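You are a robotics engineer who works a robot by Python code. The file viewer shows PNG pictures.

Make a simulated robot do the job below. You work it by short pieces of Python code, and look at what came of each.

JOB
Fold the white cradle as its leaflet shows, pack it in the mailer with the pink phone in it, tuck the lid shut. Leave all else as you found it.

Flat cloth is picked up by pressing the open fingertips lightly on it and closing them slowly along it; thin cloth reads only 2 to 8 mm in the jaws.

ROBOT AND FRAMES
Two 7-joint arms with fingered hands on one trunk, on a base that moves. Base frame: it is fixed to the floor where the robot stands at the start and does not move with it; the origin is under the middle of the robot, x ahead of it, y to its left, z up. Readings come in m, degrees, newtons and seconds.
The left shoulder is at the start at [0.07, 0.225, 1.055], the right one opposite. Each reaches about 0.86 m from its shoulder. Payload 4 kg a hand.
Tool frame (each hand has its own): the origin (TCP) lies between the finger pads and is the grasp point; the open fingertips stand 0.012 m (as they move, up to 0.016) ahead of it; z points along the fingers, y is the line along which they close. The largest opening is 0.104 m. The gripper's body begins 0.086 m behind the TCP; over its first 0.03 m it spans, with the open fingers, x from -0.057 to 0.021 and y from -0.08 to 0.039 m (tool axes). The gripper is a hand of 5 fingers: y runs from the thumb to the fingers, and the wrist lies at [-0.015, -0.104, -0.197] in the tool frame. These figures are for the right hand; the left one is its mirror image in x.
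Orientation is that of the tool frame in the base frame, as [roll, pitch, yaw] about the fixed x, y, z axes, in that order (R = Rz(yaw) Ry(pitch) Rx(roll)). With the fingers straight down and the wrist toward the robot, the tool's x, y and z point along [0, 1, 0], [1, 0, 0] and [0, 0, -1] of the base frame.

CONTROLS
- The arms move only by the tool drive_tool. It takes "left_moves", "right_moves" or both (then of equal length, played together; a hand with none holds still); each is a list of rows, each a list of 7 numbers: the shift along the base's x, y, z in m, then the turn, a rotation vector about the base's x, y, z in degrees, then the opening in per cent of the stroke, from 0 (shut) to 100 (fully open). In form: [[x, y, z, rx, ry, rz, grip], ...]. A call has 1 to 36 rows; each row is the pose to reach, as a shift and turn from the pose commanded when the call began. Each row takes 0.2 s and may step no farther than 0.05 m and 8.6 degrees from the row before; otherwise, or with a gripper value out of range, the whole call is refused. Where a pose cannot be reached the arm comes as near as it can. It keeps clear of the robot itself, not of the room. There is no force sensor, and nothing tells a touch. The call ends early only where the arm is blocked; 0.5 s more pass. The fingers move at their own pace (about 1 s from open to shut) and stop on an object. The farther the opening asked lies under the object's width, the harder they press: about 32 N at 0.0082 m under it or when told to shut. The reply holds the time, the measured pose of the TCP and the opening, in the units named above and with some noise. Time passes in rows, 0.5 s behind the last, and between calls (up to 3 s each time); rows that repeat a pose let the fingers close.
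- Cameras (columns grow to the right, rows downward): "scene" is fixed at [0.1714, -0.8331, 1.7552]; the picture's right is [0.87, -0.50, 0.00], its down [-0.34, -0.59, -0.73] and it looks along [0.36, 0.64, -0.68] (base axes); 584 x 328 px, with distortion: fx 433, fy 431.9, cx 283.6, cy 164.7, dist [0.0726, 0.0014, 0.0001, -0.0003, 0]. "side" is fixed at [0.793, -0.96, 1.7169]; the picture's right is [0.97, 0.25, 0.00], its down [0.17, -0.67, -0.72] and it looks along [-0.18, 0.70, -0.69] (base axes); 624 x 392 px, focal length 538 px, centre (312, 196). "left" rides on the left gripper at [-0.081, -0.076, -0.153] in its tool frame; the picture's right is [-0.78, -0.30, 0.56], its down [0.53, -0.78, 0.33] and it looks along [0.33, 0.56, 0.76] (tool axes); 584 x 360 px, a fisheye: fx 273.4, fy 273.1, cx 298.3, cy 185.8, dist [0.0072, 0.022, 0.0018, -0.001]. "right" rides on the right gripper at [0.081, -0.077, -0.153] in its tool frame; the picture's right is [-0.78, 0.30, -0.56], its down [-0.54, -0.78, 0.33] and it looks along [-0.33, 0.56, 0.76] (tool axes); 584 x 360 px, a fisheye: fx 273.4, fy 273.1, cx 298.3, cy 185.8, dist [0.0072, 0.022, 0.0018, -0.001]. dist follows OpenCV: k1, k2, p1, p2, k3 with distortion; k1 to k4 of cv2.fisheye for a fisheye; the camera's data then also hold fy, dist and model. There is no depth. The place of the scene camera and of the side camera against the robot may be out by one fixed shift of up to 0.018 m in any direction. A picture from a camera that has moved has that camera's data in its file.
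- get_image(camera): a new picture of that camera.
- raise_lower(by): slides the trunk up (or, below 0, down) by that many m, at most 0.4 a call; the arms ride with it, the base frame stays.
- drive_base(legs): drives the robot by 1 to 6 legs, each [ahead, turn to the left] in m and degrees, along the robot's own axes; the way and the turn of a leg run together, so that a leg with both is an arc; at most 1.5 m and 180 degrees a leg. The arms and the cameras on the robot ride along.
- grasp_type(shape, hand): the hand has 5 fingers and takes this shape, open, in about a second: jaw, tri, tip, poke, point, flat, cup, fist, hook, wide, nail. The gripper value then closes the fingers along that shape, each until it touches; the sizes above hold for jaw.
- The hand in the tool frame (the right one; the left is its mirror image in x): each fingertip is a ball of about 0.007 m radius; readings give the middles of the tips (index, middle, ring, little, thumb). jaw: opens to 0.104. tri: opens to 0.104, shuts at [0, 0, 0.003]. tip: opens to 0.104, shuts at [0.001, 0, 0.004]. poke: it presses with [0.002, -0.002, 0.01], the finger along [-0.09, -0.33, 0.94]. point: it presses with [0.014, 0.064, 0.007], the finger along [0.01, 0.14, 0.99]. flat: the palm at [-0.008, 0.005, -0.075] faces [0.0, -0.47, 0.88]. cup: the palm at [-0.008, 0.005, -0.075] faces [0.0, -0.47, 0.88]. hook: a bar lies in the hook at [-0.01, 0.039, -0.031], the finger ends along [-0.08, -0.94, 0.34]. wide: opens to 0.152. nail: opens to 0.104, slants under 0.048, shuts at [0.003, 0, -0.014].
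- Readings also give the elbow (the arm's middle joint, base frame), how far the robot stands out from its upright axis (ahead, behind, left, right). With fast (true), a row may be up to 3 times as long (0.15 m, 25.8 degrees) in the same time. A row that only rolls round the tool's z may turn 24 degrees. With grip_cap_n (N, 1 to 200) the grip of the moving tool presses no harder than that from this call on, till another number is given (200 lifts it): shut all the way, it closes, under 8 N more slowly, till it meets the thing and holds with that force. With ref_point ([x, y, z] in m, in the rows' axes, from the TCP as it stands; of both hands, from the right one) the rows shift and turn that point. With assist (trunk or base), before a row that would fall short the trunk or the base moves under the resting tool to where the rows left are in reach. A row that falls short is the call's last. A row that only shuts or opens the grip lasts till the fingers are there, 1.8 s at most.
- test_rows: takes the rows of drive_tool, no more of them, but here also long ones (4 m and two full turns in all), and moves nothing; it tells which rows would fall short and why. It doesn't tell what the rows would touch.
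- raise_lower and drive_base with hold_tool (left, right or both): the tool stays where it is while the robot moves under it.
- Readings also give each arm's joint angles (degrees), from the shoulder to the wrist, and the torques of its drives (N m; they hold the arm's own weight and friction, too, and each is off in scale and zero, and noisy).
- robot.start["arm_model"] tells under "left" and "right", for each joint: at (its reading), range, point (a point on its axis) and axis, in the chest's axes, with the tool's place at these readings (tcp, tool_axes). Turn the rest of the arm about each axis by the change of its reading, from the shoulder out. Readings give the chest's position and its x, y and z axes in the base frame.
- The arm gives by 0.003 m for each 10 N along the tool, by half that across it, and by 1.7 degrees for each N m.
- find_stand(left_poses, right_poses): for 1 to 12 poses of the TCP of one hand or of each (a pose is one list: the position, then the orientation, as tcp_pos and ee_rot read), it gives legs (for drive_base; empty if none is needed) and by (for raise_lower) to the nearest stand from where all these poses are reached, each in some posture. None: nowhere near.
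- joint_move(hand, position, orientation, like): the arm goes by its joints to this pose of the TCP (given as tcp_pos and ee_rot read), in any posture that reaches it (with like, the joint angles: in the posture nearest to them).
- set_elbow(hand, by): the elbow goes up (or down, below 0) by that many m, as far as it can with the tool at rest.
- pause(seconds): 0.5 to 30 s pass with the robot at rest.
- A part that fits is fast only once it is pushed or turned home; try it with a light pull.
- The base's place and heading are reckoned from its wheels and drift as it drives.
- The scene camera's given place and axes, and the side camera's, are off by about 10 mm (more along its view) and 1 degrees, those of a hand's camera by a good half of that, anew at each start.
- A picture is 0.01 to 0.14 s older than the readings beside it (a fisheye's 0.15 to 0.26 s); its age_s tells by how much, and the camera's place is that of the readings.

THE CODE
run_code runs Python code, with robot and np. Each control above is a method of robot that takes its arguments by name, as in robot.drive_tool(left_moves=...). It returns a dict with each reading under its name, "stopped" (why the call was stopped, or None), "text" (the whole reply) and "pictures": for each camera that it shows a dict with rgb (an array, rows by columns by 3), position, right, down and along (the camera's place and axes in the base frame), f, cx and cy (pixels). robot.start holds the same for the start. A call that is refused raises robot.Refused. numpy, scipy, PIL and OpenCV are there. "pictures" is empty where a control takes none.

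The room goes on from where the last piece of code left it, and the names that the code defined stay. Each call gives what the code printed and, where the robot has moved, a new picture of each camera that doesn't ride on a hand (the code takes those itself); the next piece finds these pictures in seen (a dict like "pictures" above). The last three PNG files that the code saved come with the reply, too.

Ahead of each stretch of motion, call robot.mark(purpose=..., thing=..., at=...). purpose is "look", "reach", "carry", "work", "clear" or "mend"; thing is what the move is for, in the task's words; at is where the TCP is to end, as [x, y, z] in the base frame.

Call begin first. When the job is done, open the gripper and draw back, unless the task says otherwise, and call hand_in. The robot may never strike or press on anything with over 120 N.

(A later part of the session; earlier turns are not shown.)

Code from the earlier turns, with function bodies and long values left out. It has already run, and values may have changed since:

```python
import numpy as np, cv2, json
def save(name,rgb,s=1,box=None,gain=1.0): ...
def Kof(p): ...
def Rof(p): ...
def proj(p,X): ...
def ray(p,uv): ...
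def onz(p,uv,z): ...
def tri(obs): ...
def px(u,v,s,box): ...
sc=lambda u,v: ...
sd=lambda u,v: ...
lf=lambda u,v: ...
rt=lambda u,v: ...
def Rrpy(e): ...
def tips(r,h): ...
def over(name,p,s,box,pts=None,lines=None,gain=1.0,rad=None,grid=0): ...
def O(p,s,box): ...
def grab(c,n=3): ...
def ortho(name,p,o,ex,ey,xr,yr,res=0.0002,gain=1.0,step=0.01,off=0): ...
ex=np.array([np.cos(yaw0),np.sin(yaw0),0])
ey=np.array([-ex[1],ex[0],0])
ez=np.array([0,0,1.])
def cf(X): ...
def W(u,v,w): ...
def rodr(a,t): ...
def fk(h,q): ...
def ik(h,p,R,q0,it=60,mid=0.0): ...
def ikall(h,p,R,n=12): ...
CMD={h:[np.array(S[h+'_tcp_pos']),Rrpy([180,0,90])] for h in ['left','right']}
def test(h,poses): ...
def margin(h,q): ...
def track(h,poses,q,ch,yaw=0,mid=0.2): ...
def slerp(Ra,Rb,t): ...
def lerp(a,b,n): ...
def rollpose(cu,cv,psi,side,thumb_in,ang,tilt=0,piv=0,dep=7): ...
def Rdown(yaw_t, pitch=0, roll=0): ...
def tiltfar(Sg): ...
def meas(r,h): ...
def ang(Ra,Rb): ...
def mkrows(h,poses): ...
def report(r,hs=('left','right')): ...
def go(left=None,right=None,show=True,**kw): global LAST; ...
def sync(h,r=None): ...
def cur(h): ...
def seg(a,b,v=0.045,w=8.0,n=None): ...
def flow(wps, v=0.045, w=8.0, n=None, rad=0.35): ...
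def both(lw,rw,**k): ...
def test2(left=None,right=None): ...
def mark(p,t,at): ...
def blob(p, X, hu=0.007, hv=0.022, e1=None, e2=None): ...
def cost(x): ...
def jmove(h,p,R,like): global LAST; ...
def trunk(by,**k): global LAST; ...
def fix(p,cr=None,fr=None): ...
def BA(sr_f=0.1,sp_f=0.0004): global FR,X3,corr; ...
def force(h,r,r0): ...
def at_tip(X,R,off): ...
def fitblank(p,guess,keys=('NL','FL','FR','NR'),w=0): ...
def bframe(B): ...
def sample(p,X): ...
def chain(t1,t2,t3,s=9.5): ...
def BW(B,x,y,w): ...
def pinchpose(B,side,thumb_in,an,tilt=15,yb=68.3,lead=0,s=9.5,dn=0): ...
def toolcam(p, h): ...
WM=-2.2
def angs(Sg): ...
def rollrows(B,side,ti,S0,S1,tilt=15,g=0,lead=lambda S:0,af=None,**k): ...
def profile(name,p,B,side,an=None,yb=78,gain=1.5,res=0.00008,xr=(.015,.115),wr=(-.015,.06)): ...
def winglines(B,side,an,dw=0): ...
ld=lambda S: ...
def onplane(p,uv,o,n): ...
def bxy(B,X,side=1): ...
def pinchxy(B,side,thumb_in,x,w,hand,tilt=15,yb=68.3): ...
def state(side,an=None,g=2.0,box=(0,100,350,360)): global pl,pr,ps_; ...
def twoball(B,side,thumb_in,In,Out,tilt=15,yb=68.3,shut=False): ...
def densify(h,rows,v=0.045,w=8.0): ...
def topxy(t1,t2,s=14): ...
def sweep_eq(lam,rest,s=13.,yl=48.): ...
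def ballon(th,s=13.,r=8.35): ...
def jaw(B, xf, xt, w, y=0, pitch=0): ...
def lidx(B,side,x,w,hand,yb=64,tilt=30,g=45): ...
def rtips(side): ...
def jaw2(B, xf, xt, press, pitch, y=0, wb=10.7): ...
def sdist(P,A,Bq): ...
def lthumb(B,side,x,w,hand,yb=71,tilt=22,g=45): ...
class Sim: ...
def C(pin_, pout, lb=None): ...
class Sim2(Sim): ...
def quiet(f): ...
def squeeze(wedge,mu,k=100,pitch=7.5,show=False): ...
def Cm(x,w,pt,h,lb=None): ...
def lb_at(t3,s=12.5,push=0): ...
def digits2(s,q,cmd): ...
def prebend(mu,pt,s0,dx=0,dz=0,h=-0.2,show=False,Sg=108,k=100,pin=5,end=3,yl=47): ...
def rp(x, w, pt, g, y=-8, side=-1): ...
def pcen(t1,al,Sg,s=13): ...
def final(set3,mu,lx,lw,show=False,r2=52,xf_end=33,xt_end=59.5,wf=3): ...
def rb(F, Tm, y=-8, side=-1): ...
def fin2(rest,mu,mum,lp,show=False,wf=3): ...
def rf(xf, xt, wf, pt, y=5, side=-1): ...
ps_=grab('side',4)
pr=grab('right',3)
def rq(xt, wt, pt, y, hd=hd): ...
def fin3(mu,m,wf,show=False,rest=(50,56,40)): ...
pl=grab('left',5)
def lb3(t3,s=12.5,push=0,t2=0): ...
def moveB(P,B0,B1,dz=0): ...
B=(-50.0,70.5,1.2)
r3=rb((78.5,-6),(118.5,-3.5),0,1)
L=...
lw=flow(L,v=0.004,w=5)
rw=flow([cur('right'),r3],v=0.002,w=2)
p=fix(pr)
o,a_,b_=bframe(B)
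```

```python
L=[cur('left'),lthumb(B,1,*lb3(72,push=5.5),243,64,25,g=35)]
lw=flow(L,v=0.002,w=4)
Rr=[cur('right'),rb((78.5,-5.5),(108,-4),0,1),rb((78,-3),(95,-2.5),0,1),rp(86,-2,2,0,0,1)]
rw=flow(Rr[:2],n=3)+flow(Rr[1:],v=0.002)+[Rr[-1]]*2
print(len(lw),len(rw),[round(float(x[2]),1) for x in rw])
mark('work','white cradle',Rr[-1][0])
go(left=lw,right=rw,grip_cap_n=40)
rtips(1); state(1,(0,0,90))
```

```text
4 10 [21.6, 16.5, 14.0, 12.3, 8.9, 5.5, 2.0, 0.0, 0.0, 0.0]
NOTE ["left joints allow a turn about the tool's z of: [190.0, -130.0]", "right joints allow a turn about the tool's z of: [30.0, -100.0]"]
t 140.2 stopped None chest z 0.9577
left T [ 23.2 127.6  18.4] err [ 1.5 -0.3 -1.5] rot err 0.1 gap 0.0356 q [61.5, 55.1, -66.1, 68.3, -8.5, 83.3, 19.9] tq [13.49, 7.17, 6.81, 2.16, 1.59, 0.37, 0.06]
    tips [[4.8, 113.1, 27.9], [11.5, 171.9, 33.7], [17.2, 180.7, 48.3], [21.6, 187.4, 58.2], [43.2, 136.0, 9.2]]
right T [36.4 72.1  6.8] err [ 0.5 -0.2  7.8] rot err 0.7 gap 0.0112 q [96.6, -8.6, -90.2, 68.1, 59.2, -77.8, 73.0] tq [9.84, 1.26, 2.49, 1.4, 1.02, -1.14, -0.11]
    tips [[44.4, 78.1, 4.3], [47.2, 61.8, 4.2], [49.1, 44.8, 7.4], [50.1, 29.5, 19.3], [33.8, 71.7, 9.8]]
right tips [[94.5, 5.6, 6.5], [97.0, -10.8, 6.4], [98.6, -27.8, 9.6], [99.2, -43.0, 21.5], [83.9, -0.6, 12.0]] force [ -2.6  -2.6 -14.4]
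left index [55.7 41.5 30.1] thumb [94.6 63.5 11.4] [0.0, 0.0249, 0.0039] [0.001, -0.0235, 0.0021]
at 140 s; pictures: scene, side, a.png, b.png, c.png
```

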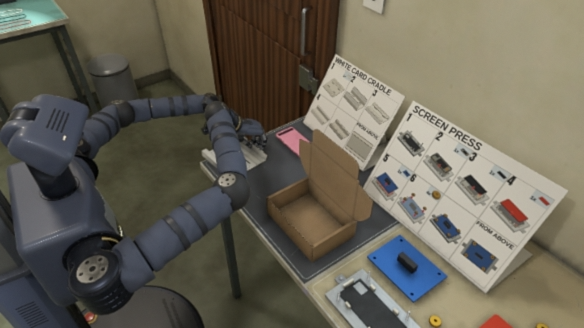

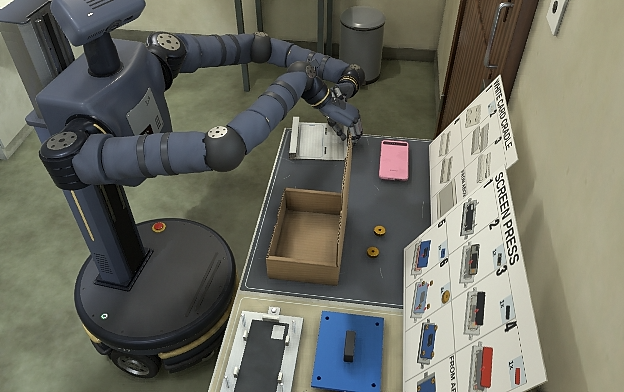

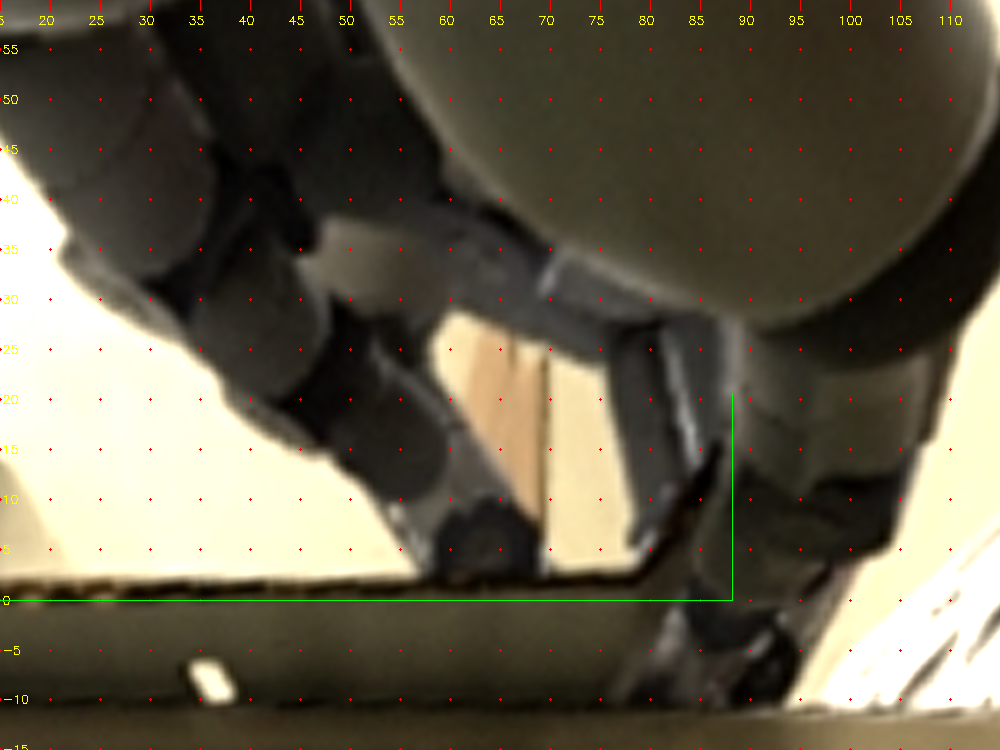

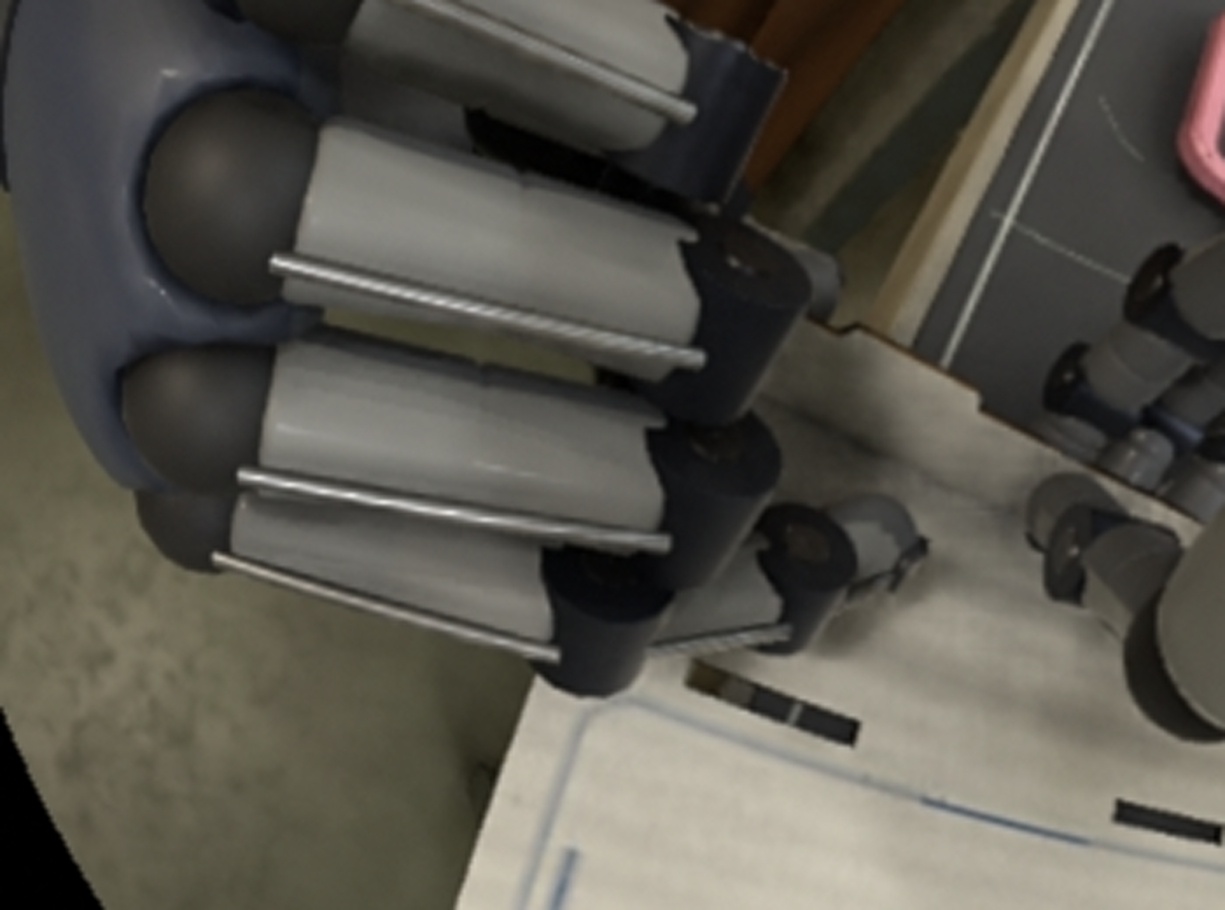

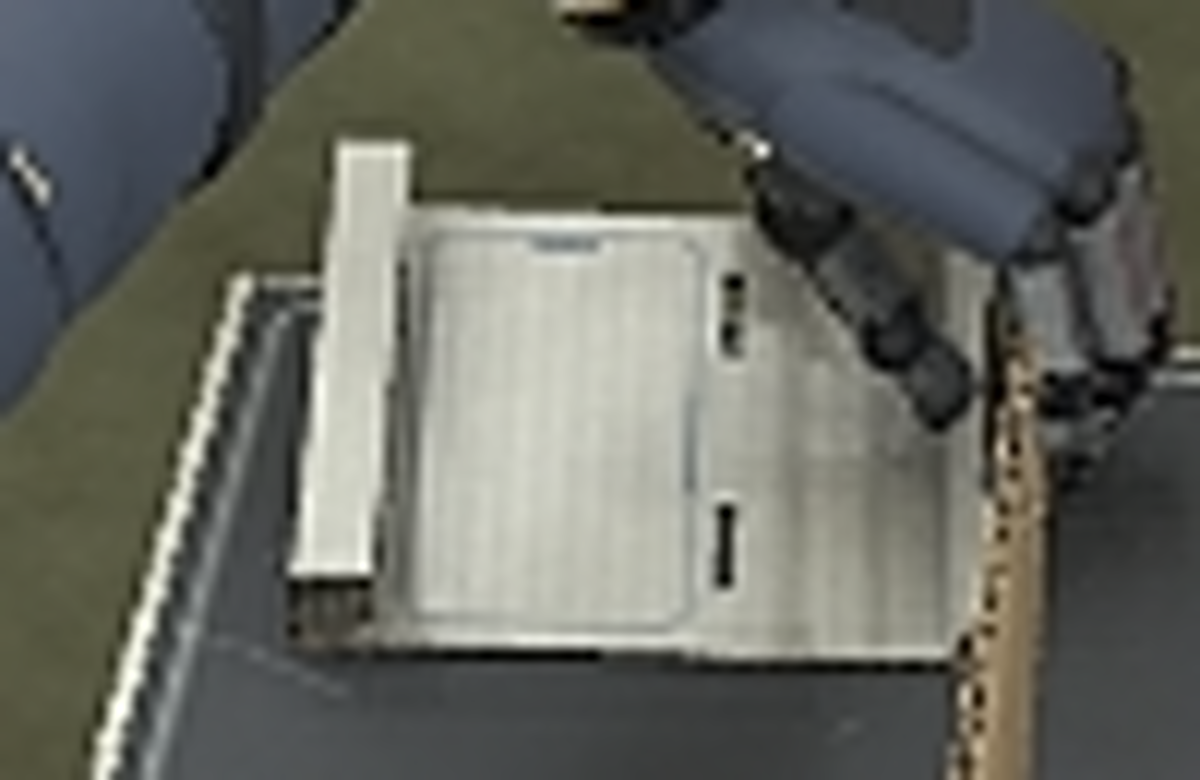

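```python
p=fix(pr)
def slotsR(p,uvs):
    P=[onplane(p,np.array(uv)-0.5,BW(B,0,0,WM+1.35),ez) for uv in uvs]
    return P
P=slotsR(p,[(775/3.5,100+703/3.5),(1168/3.5,100+823/3.5)])
print([cf(x) for x in P],[bxy(B,x) for x in P])
s=fix(ps_)
Q=[onplane(s,np.array([265+u/12,105+v/12])-0.5,BW(B,0,0,WM+1.35),ez) for u,v in [(733,313),(725,545)]]
print([cf(x) for x in Q],[bxy(B,x) for x in Q])
ortho('a.png',p,W(0,0,-0.9),ex,ey,(-.11,.07),(-.02,.16),res=0.00016,gain=1.2)
ortho('b.png',s,W(0,0,-0.9),ex,ey,(-.11,.07),(-.02,.16),res=0.00016,gain=1.0)
```

```text
[array([-16.2, 107.6,  -0.9]), array([-8. , 24. , -0.9])] [array([34.6, 36.4,  1.3]), array([ 41. , -47.4,   1.3])]
[array([-18.3, 109. ,  -0.9]), array([-10.1,  26. ,  -0.9])] [array([32.5, 37.8,  1.3]), array([ 38.9, -45.3,   1.3])]
at 140 s; pictures: a.png, b.png
```

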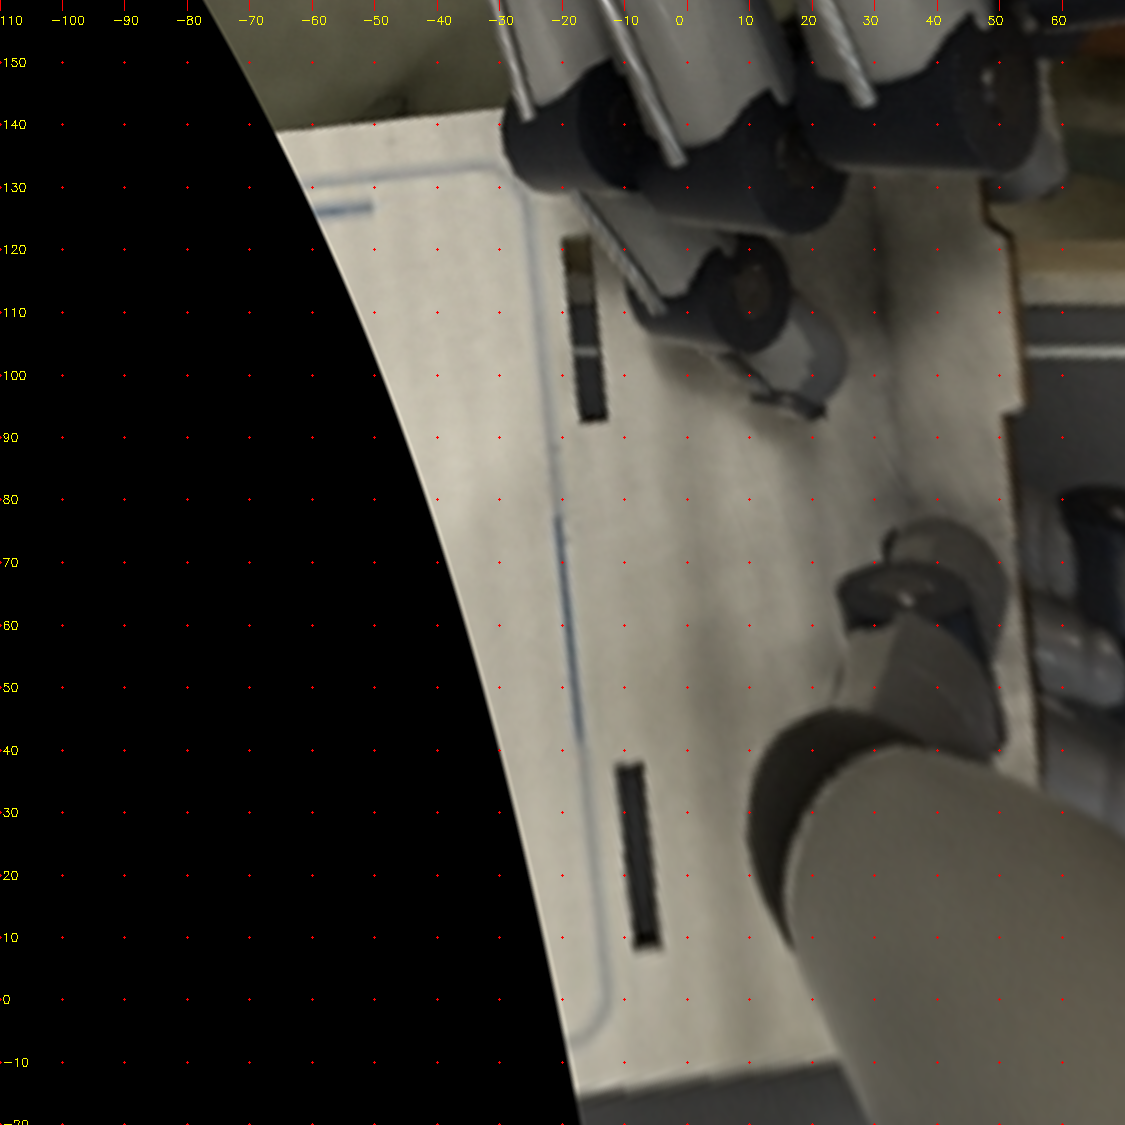

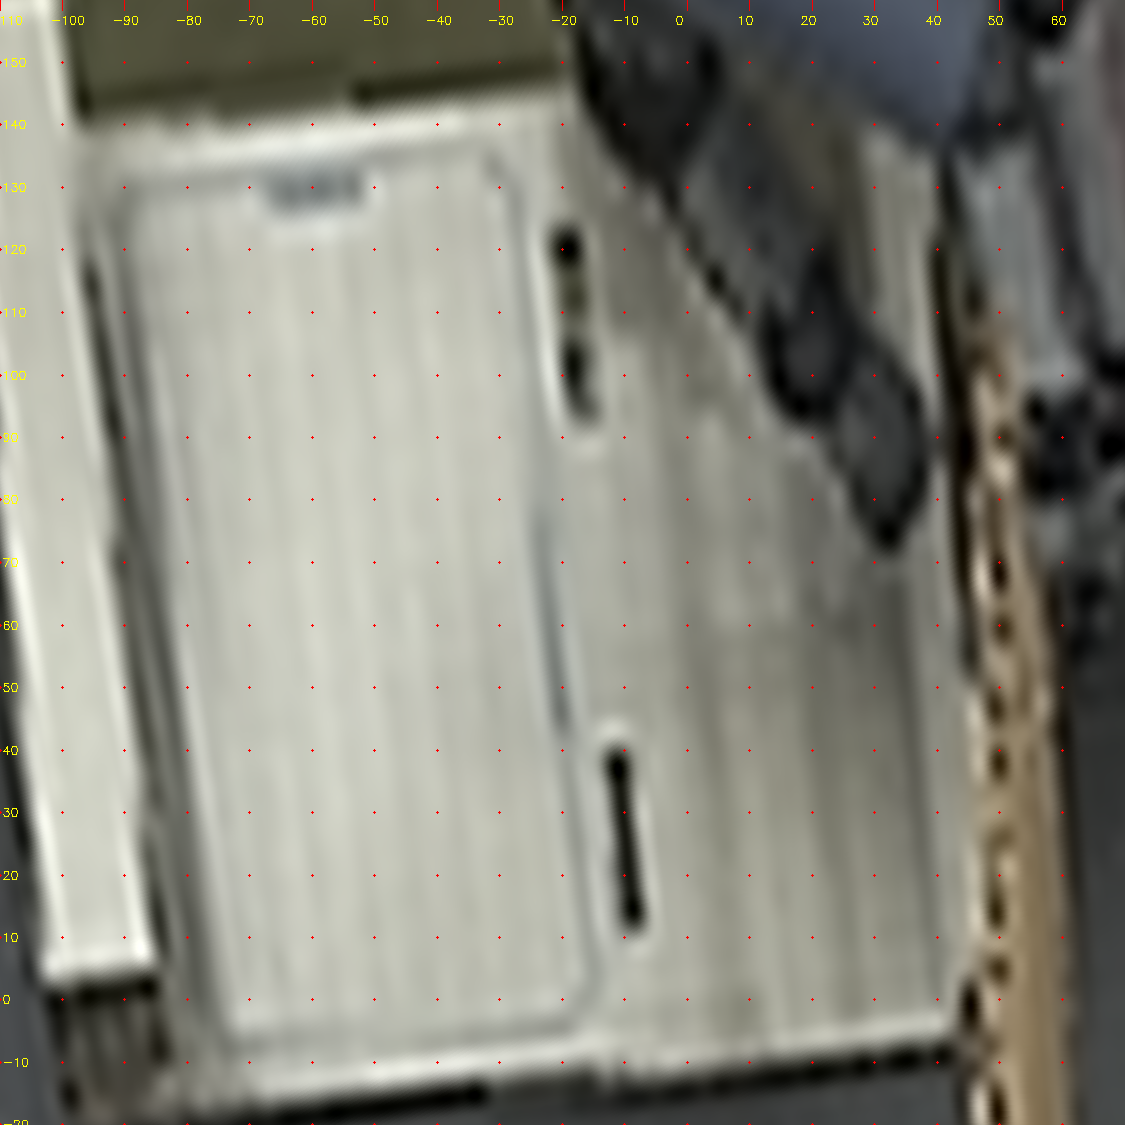

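```python
B=(-51.1,61.5,5.8)
def rpy_(x,w,pt,g,y,yaw):
    R=Rdown(yaw,pitch=pt); return (BW(B,x,y,w+WM)-R@np.array([0,0,.0032]),R,g)
print('cmd now',bxy(B,CMD['right'][0]+CMD['right'][1]@np.array([0,0,.0032])))
Rr=[cur('right'),rpy_(85,2.5,18,0,2,2),rpy_(82,6,35,0,2,2.5)]
o,a_,b_=bframe(B)
c=cur('left'); L=[c,(c[0]+b_*0.03+a_*0.004,c[1],c[2]),lidx(B,1,35,38,200,75,48,g=60)]
lw,rw=both(L,Rr,v=0.015,w=5)
print(len(lw)); print(test2(lw,rw))
mark('work','white cradle',Rr[-1][0])
go(left=lw,right=rw)
rtips(1); state(1,(0,10,100))
```

```text
cmd now [87.7  1.9 -2. ]
14
14 rows: every row is in reach
True
NOTE ["left joints allow a turn about the tool's z of: [280.0, -60.0]", "right joints allow a turn about the tool's z of: [50.0, -70.0]"]
t 144.3 stopped None chest z 0.9572
left T [-17.9 171.4  14. ] err [1.1 0.1 0.2] rot err 0.5 gap 0.0643 q [71.7, 75.3, -78.4, 92.9, -13.4, 56.1, 69.2] tq [9.6, 5.79, 7.02, 0.64, 1.26, 0.01, 0.01]
    tips [[-22.8, 140.2, 34.9], [-24.6, 205.6, 47.6], [-12.4, 214.3, 57.4], [-3.9, 221.2, 64.0], [-11.3, 198.9, -12.1]]
right T [28.6 72.8  9.1] err [0.2 1.1 2.7] rot err 0.1 gap 0.01 q [85.1, -3.3, -92.5, 91.8, 13.0, -86.1, 91.0] tq [14.64, -0.05, 6.25, 1.65, -0.45, -0.2, -0.1]
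    tips [[38.6, 77.1, 11.6], [39.3, 62.2, 12.3], [39.9, 44.6, 15.8], [32.7, 29.2, 25.7], [26.7, 72.5, 11.1]]
right tips [[90.8, 6.4, 13.8], [90.0, -8.5, 14.5], [88.8, -26.0, 18.0], [80.1, -40.6, 27.9], [78.6, 3.0, 13.3]] force [-4.8 -2.1 -0.5]
left index [36.1 75.4 37.1] thumb [ 53.5 132.7  -9.9] [-0.0004, 0.0377, 0.0038] [-0.0002, -0.0384, 0.0027]
at 144 s; pictures: scene, side, a.png, b.png, c.png
```

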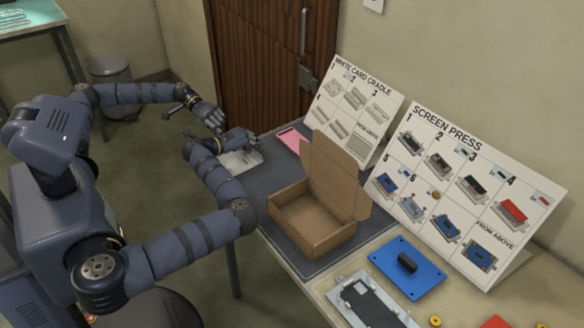

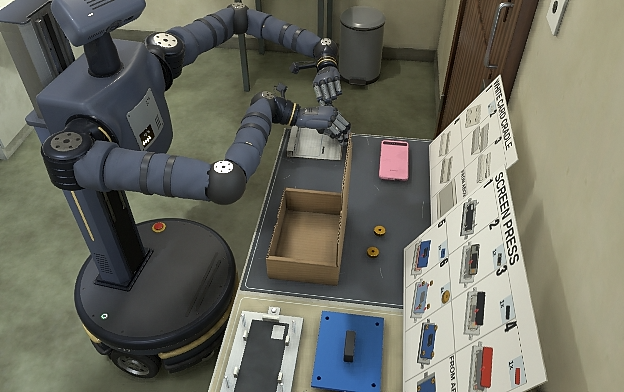

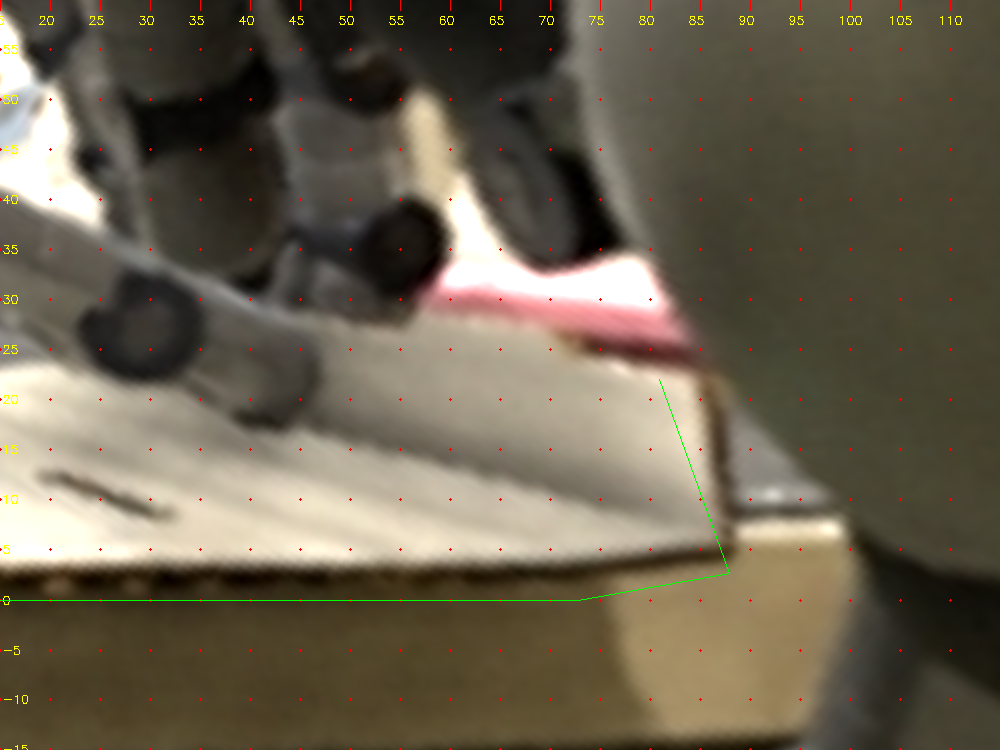

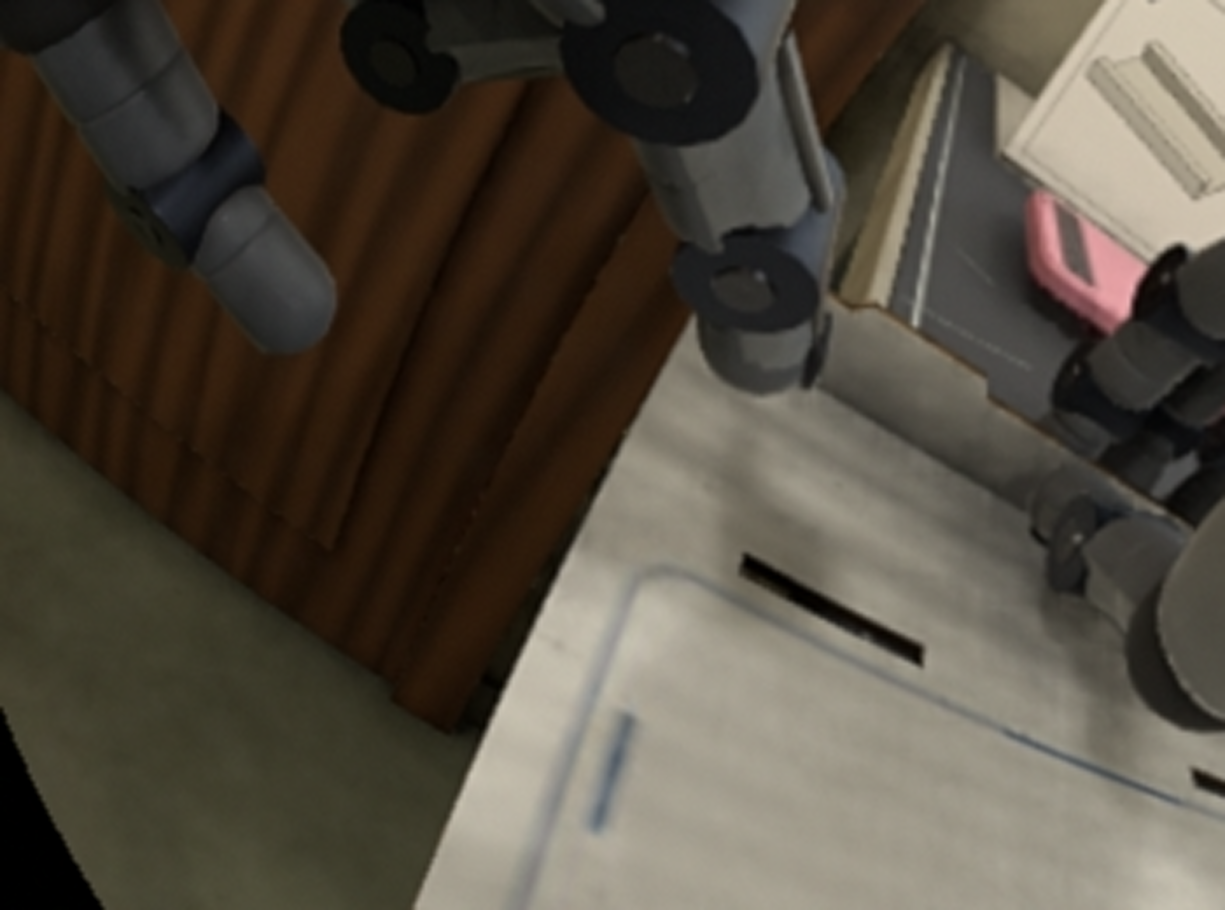

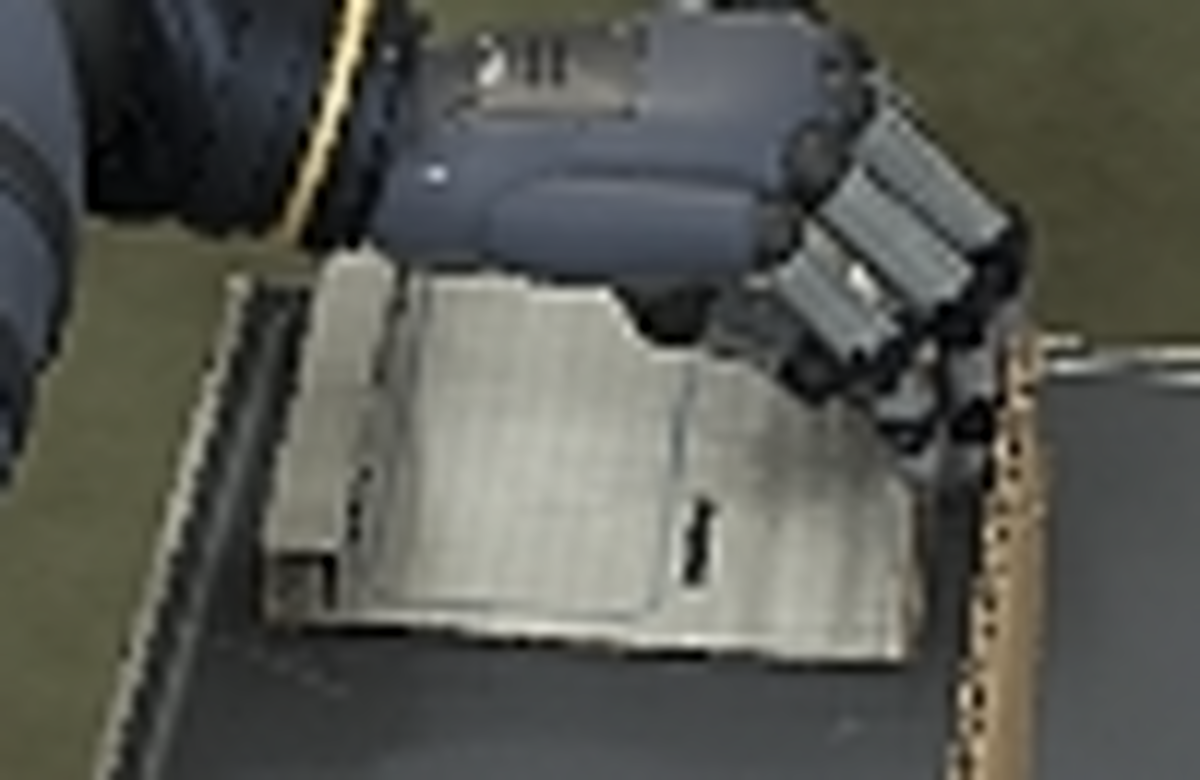

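```python
save('a.png',pl['rgb'],2.5,None,1.5)
p=fix(pr); s=fix(ps_)
ortho('b.png',p,W(0,0,-0.9),ex,ey,(-.11,.07),(-.02,.16),res=0.00016,gain=1.2)
ortho('c.png',fix(pl),BW(B,0,0,WM),a_,ez,(-.10,.12),(-.02,.12),res=0.00016,gain=1.6)
```

```text
at 144 s; pictures: a.png, b.png, c.png
```

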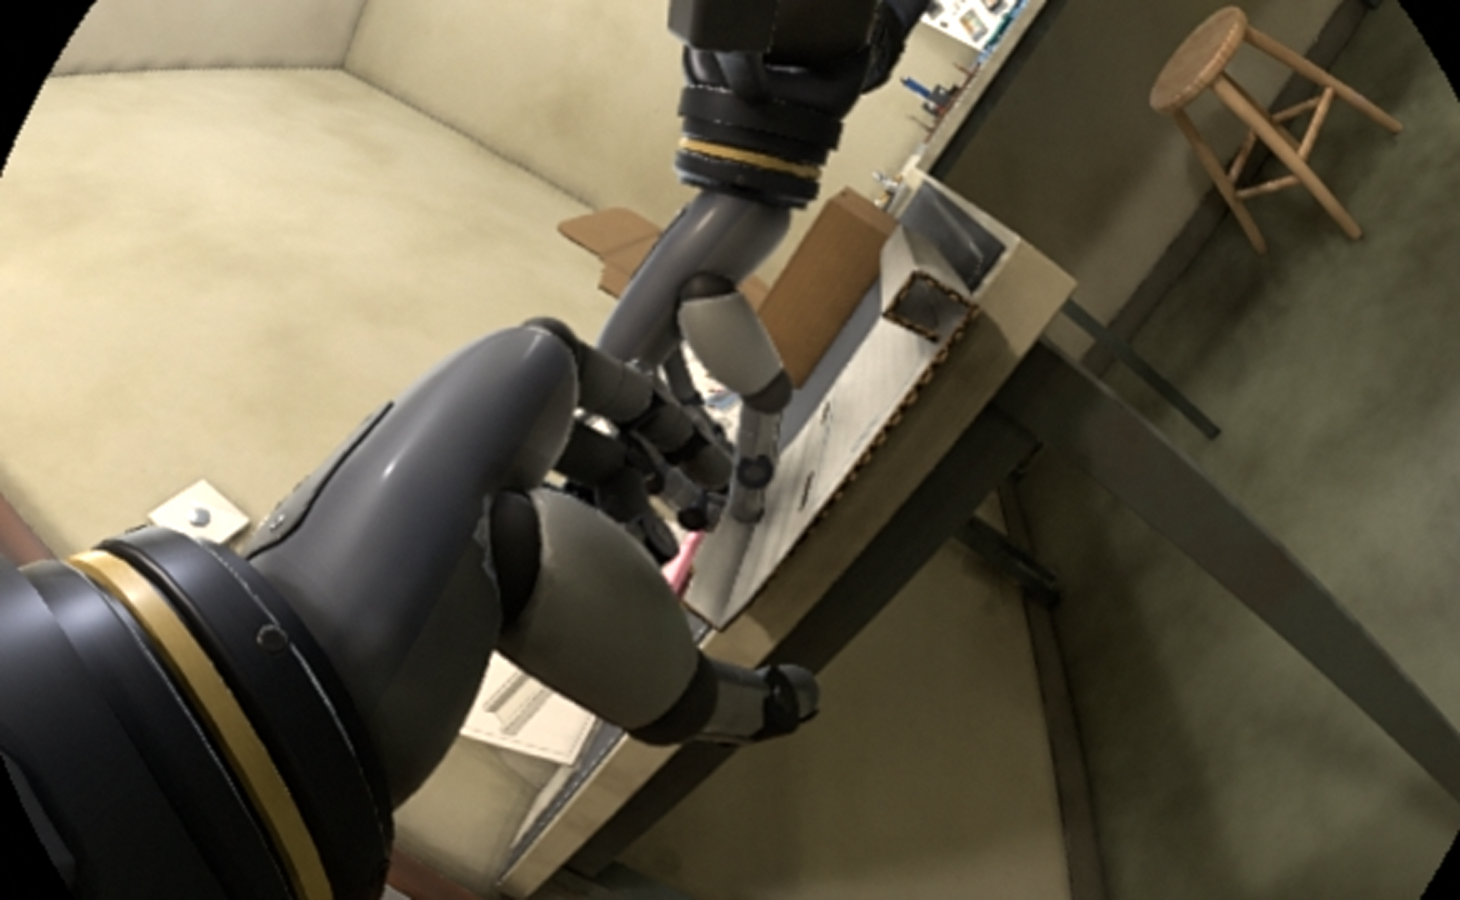

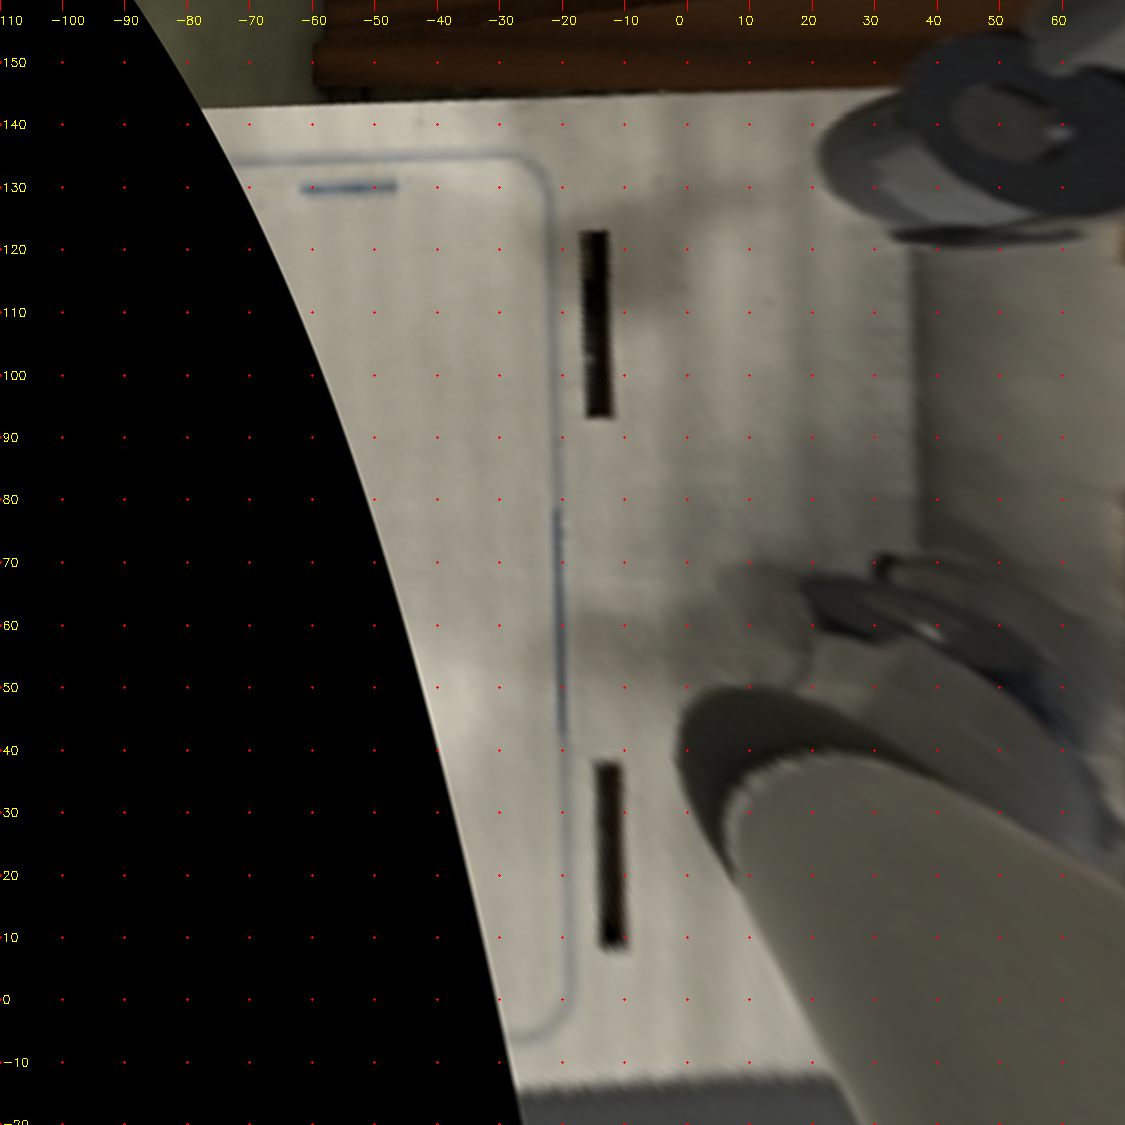

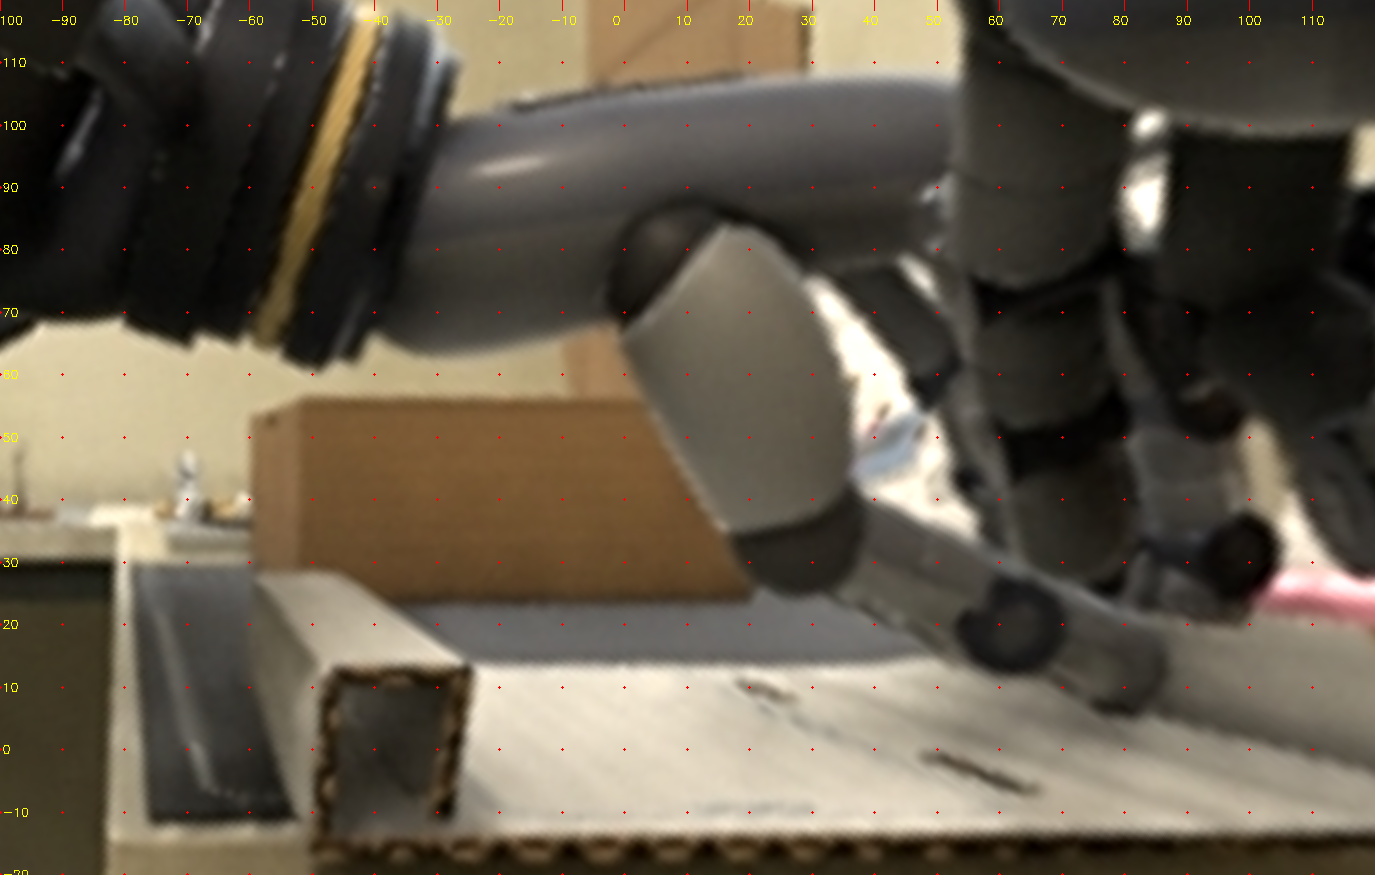

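```python
c=cur('right'); mid=c[0]+c[1]@np.array([0,0,.0032])
B=(-52.3,64.4,1.8); o,a_,b_=bframe(B); print(bxy(B,mid))
m=bxy(B,mid)
Rr=[c,rpy_(m[0]-1.5,m[2]+0.5,47,0,m[1],2.5)]
rw=flow(Rr,v=0.015,w=5); print(test2(None,rw))
mark('work','white cradle',Rr[-1][0])
go(right=rw)
rtips(1); state(1,(0,10,100))
```

```text
[82.8  4.8  6. ]
4 rows: every row is in reach
True
NOTE ["right joints allow a turn about the tool's z of: [50.0, -100.0]"]
t 145.6 stopped None chest z 0.954
right T [26.  71.4  8.9] err [-0.4 -0.2  2.4] rot err 0.1 gap 0.0093 q [79.2, -2.9, -94.4, 94.3, -5.2, -88.9, 92.9] tq [13.2, -2.25, 5.5, 3.06, -0.36, 0.15, -0.02]
    tips [[34.4, 78.3, 13.1], [35.8, 60.7, 14.2], [35.8, 43.1, 17.5], [25.9, 28.7, 24.8], [23.9, 71.3, 9.8]]
right tips [[87.1, 11.1, 15.3], [87.9, -6.4, 16.4], [87.3, -24.1, 19.7], [77.1, -38.1, 27.0], [76.4, 4.5, 12.0]] force [-10.4  -1.3  -0.7]
left index [31.9 74.7 37. ] thumb [ 45.3 133.1 -10. ] [-0.0004, 0.0377, 0.0038] [-0.0002, -0.0384, 0.0027]
at 146 s; pictures: scene, side, a.png, b.png, c.png
```

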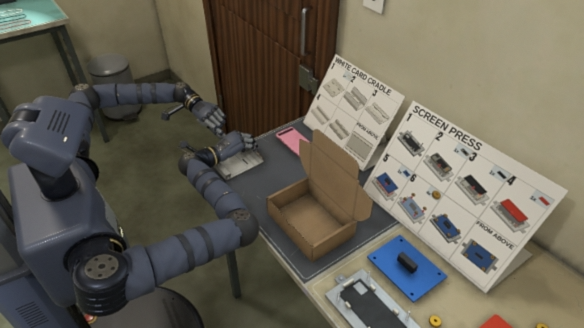

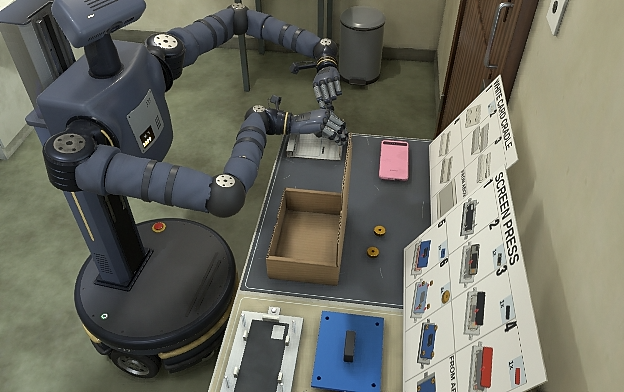

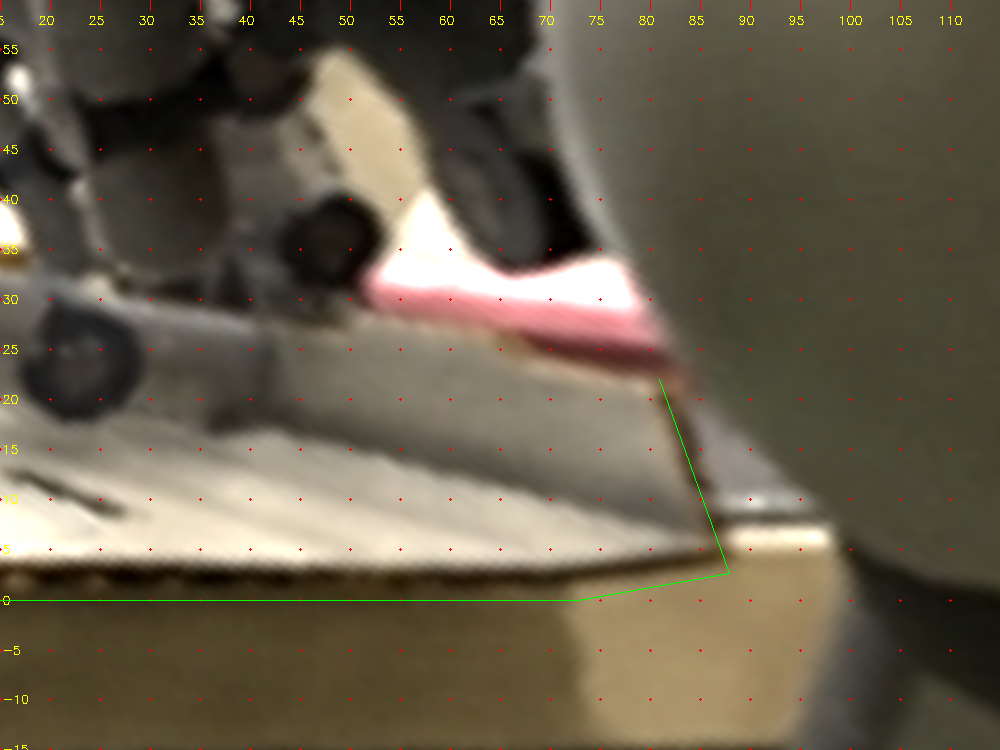

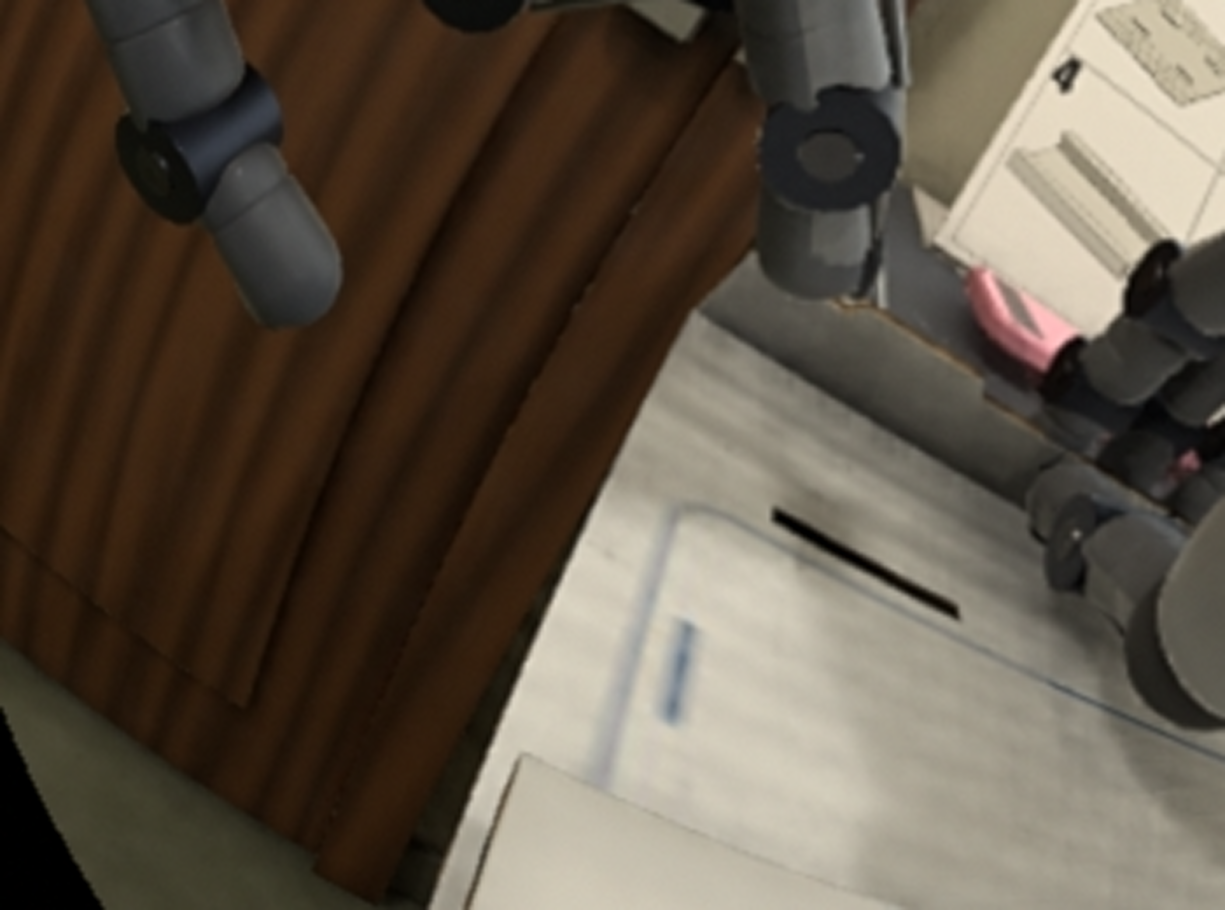

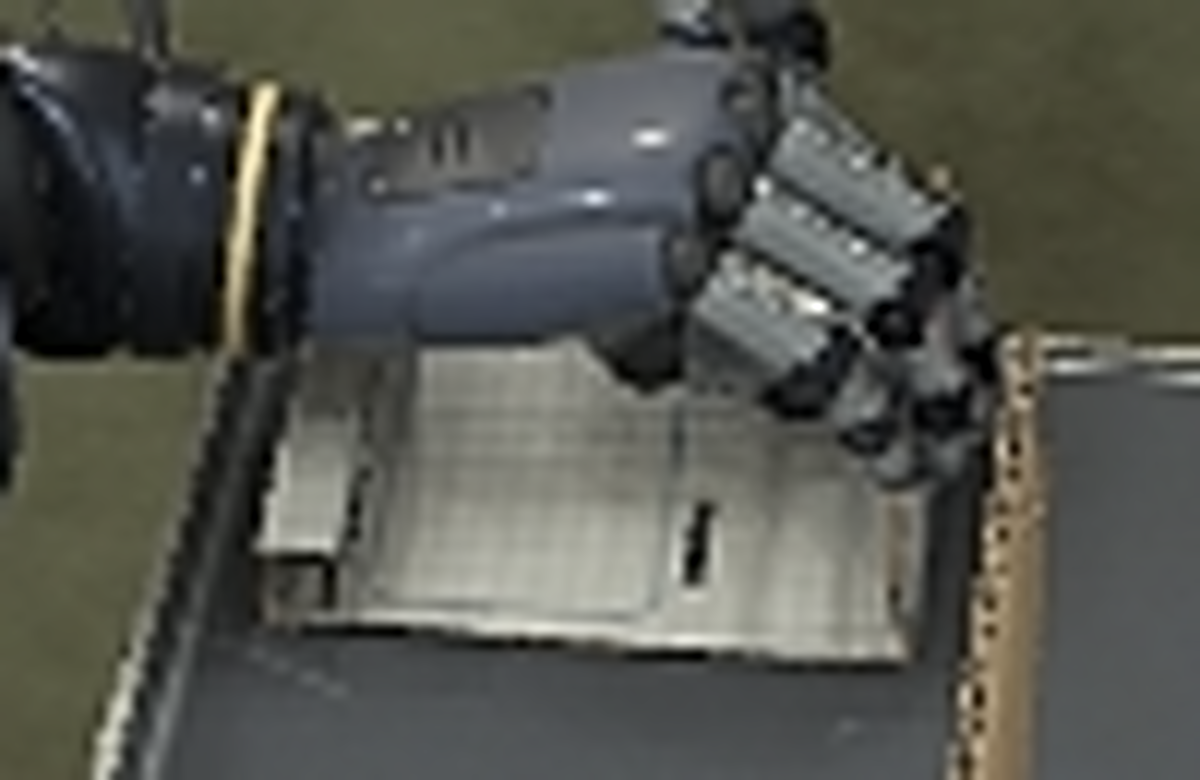

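```python
Rr=[cur('right'),rb((73.5,12),(94,28),6,1),rb((67,15),(107,23),6,1),rb((61,15.5),(109,12),6,1)]
rw=flow(Rr,v=0.02,w=7)
L=[cur('left'),lidx(B,1,-10,32,192,45,54,g=75),lidx(B,1,-24,16,190,23,56,g=78)]
lw=flow(L,v=0.02,w=6); lw2=flow([L[-1],lidx(B,1,-24,2,190,23,56,g=78)],v=0.007)
lw=[cur('left')]*(len(rw)-3)+lw+lw2
print(len(rw),len(lw)); print(test2(lw,rw+[rw[-1]]*(len(lw)-len(rw))))
p,R,g=lw[-1]; print('left thumb',bxy(B,p+R@np.array([0,-(.0075+.00052*g),.003])),'middle',bxy(B,p+R@np.array([.017,-.002,-.048])))
```

```text
9 15
15 rows: every row is in reach
True
left thumb [-14.7 102.9 -50.7] middle [-9.8 93.2 19.3]
at 146 s; pictures: scene, side
```

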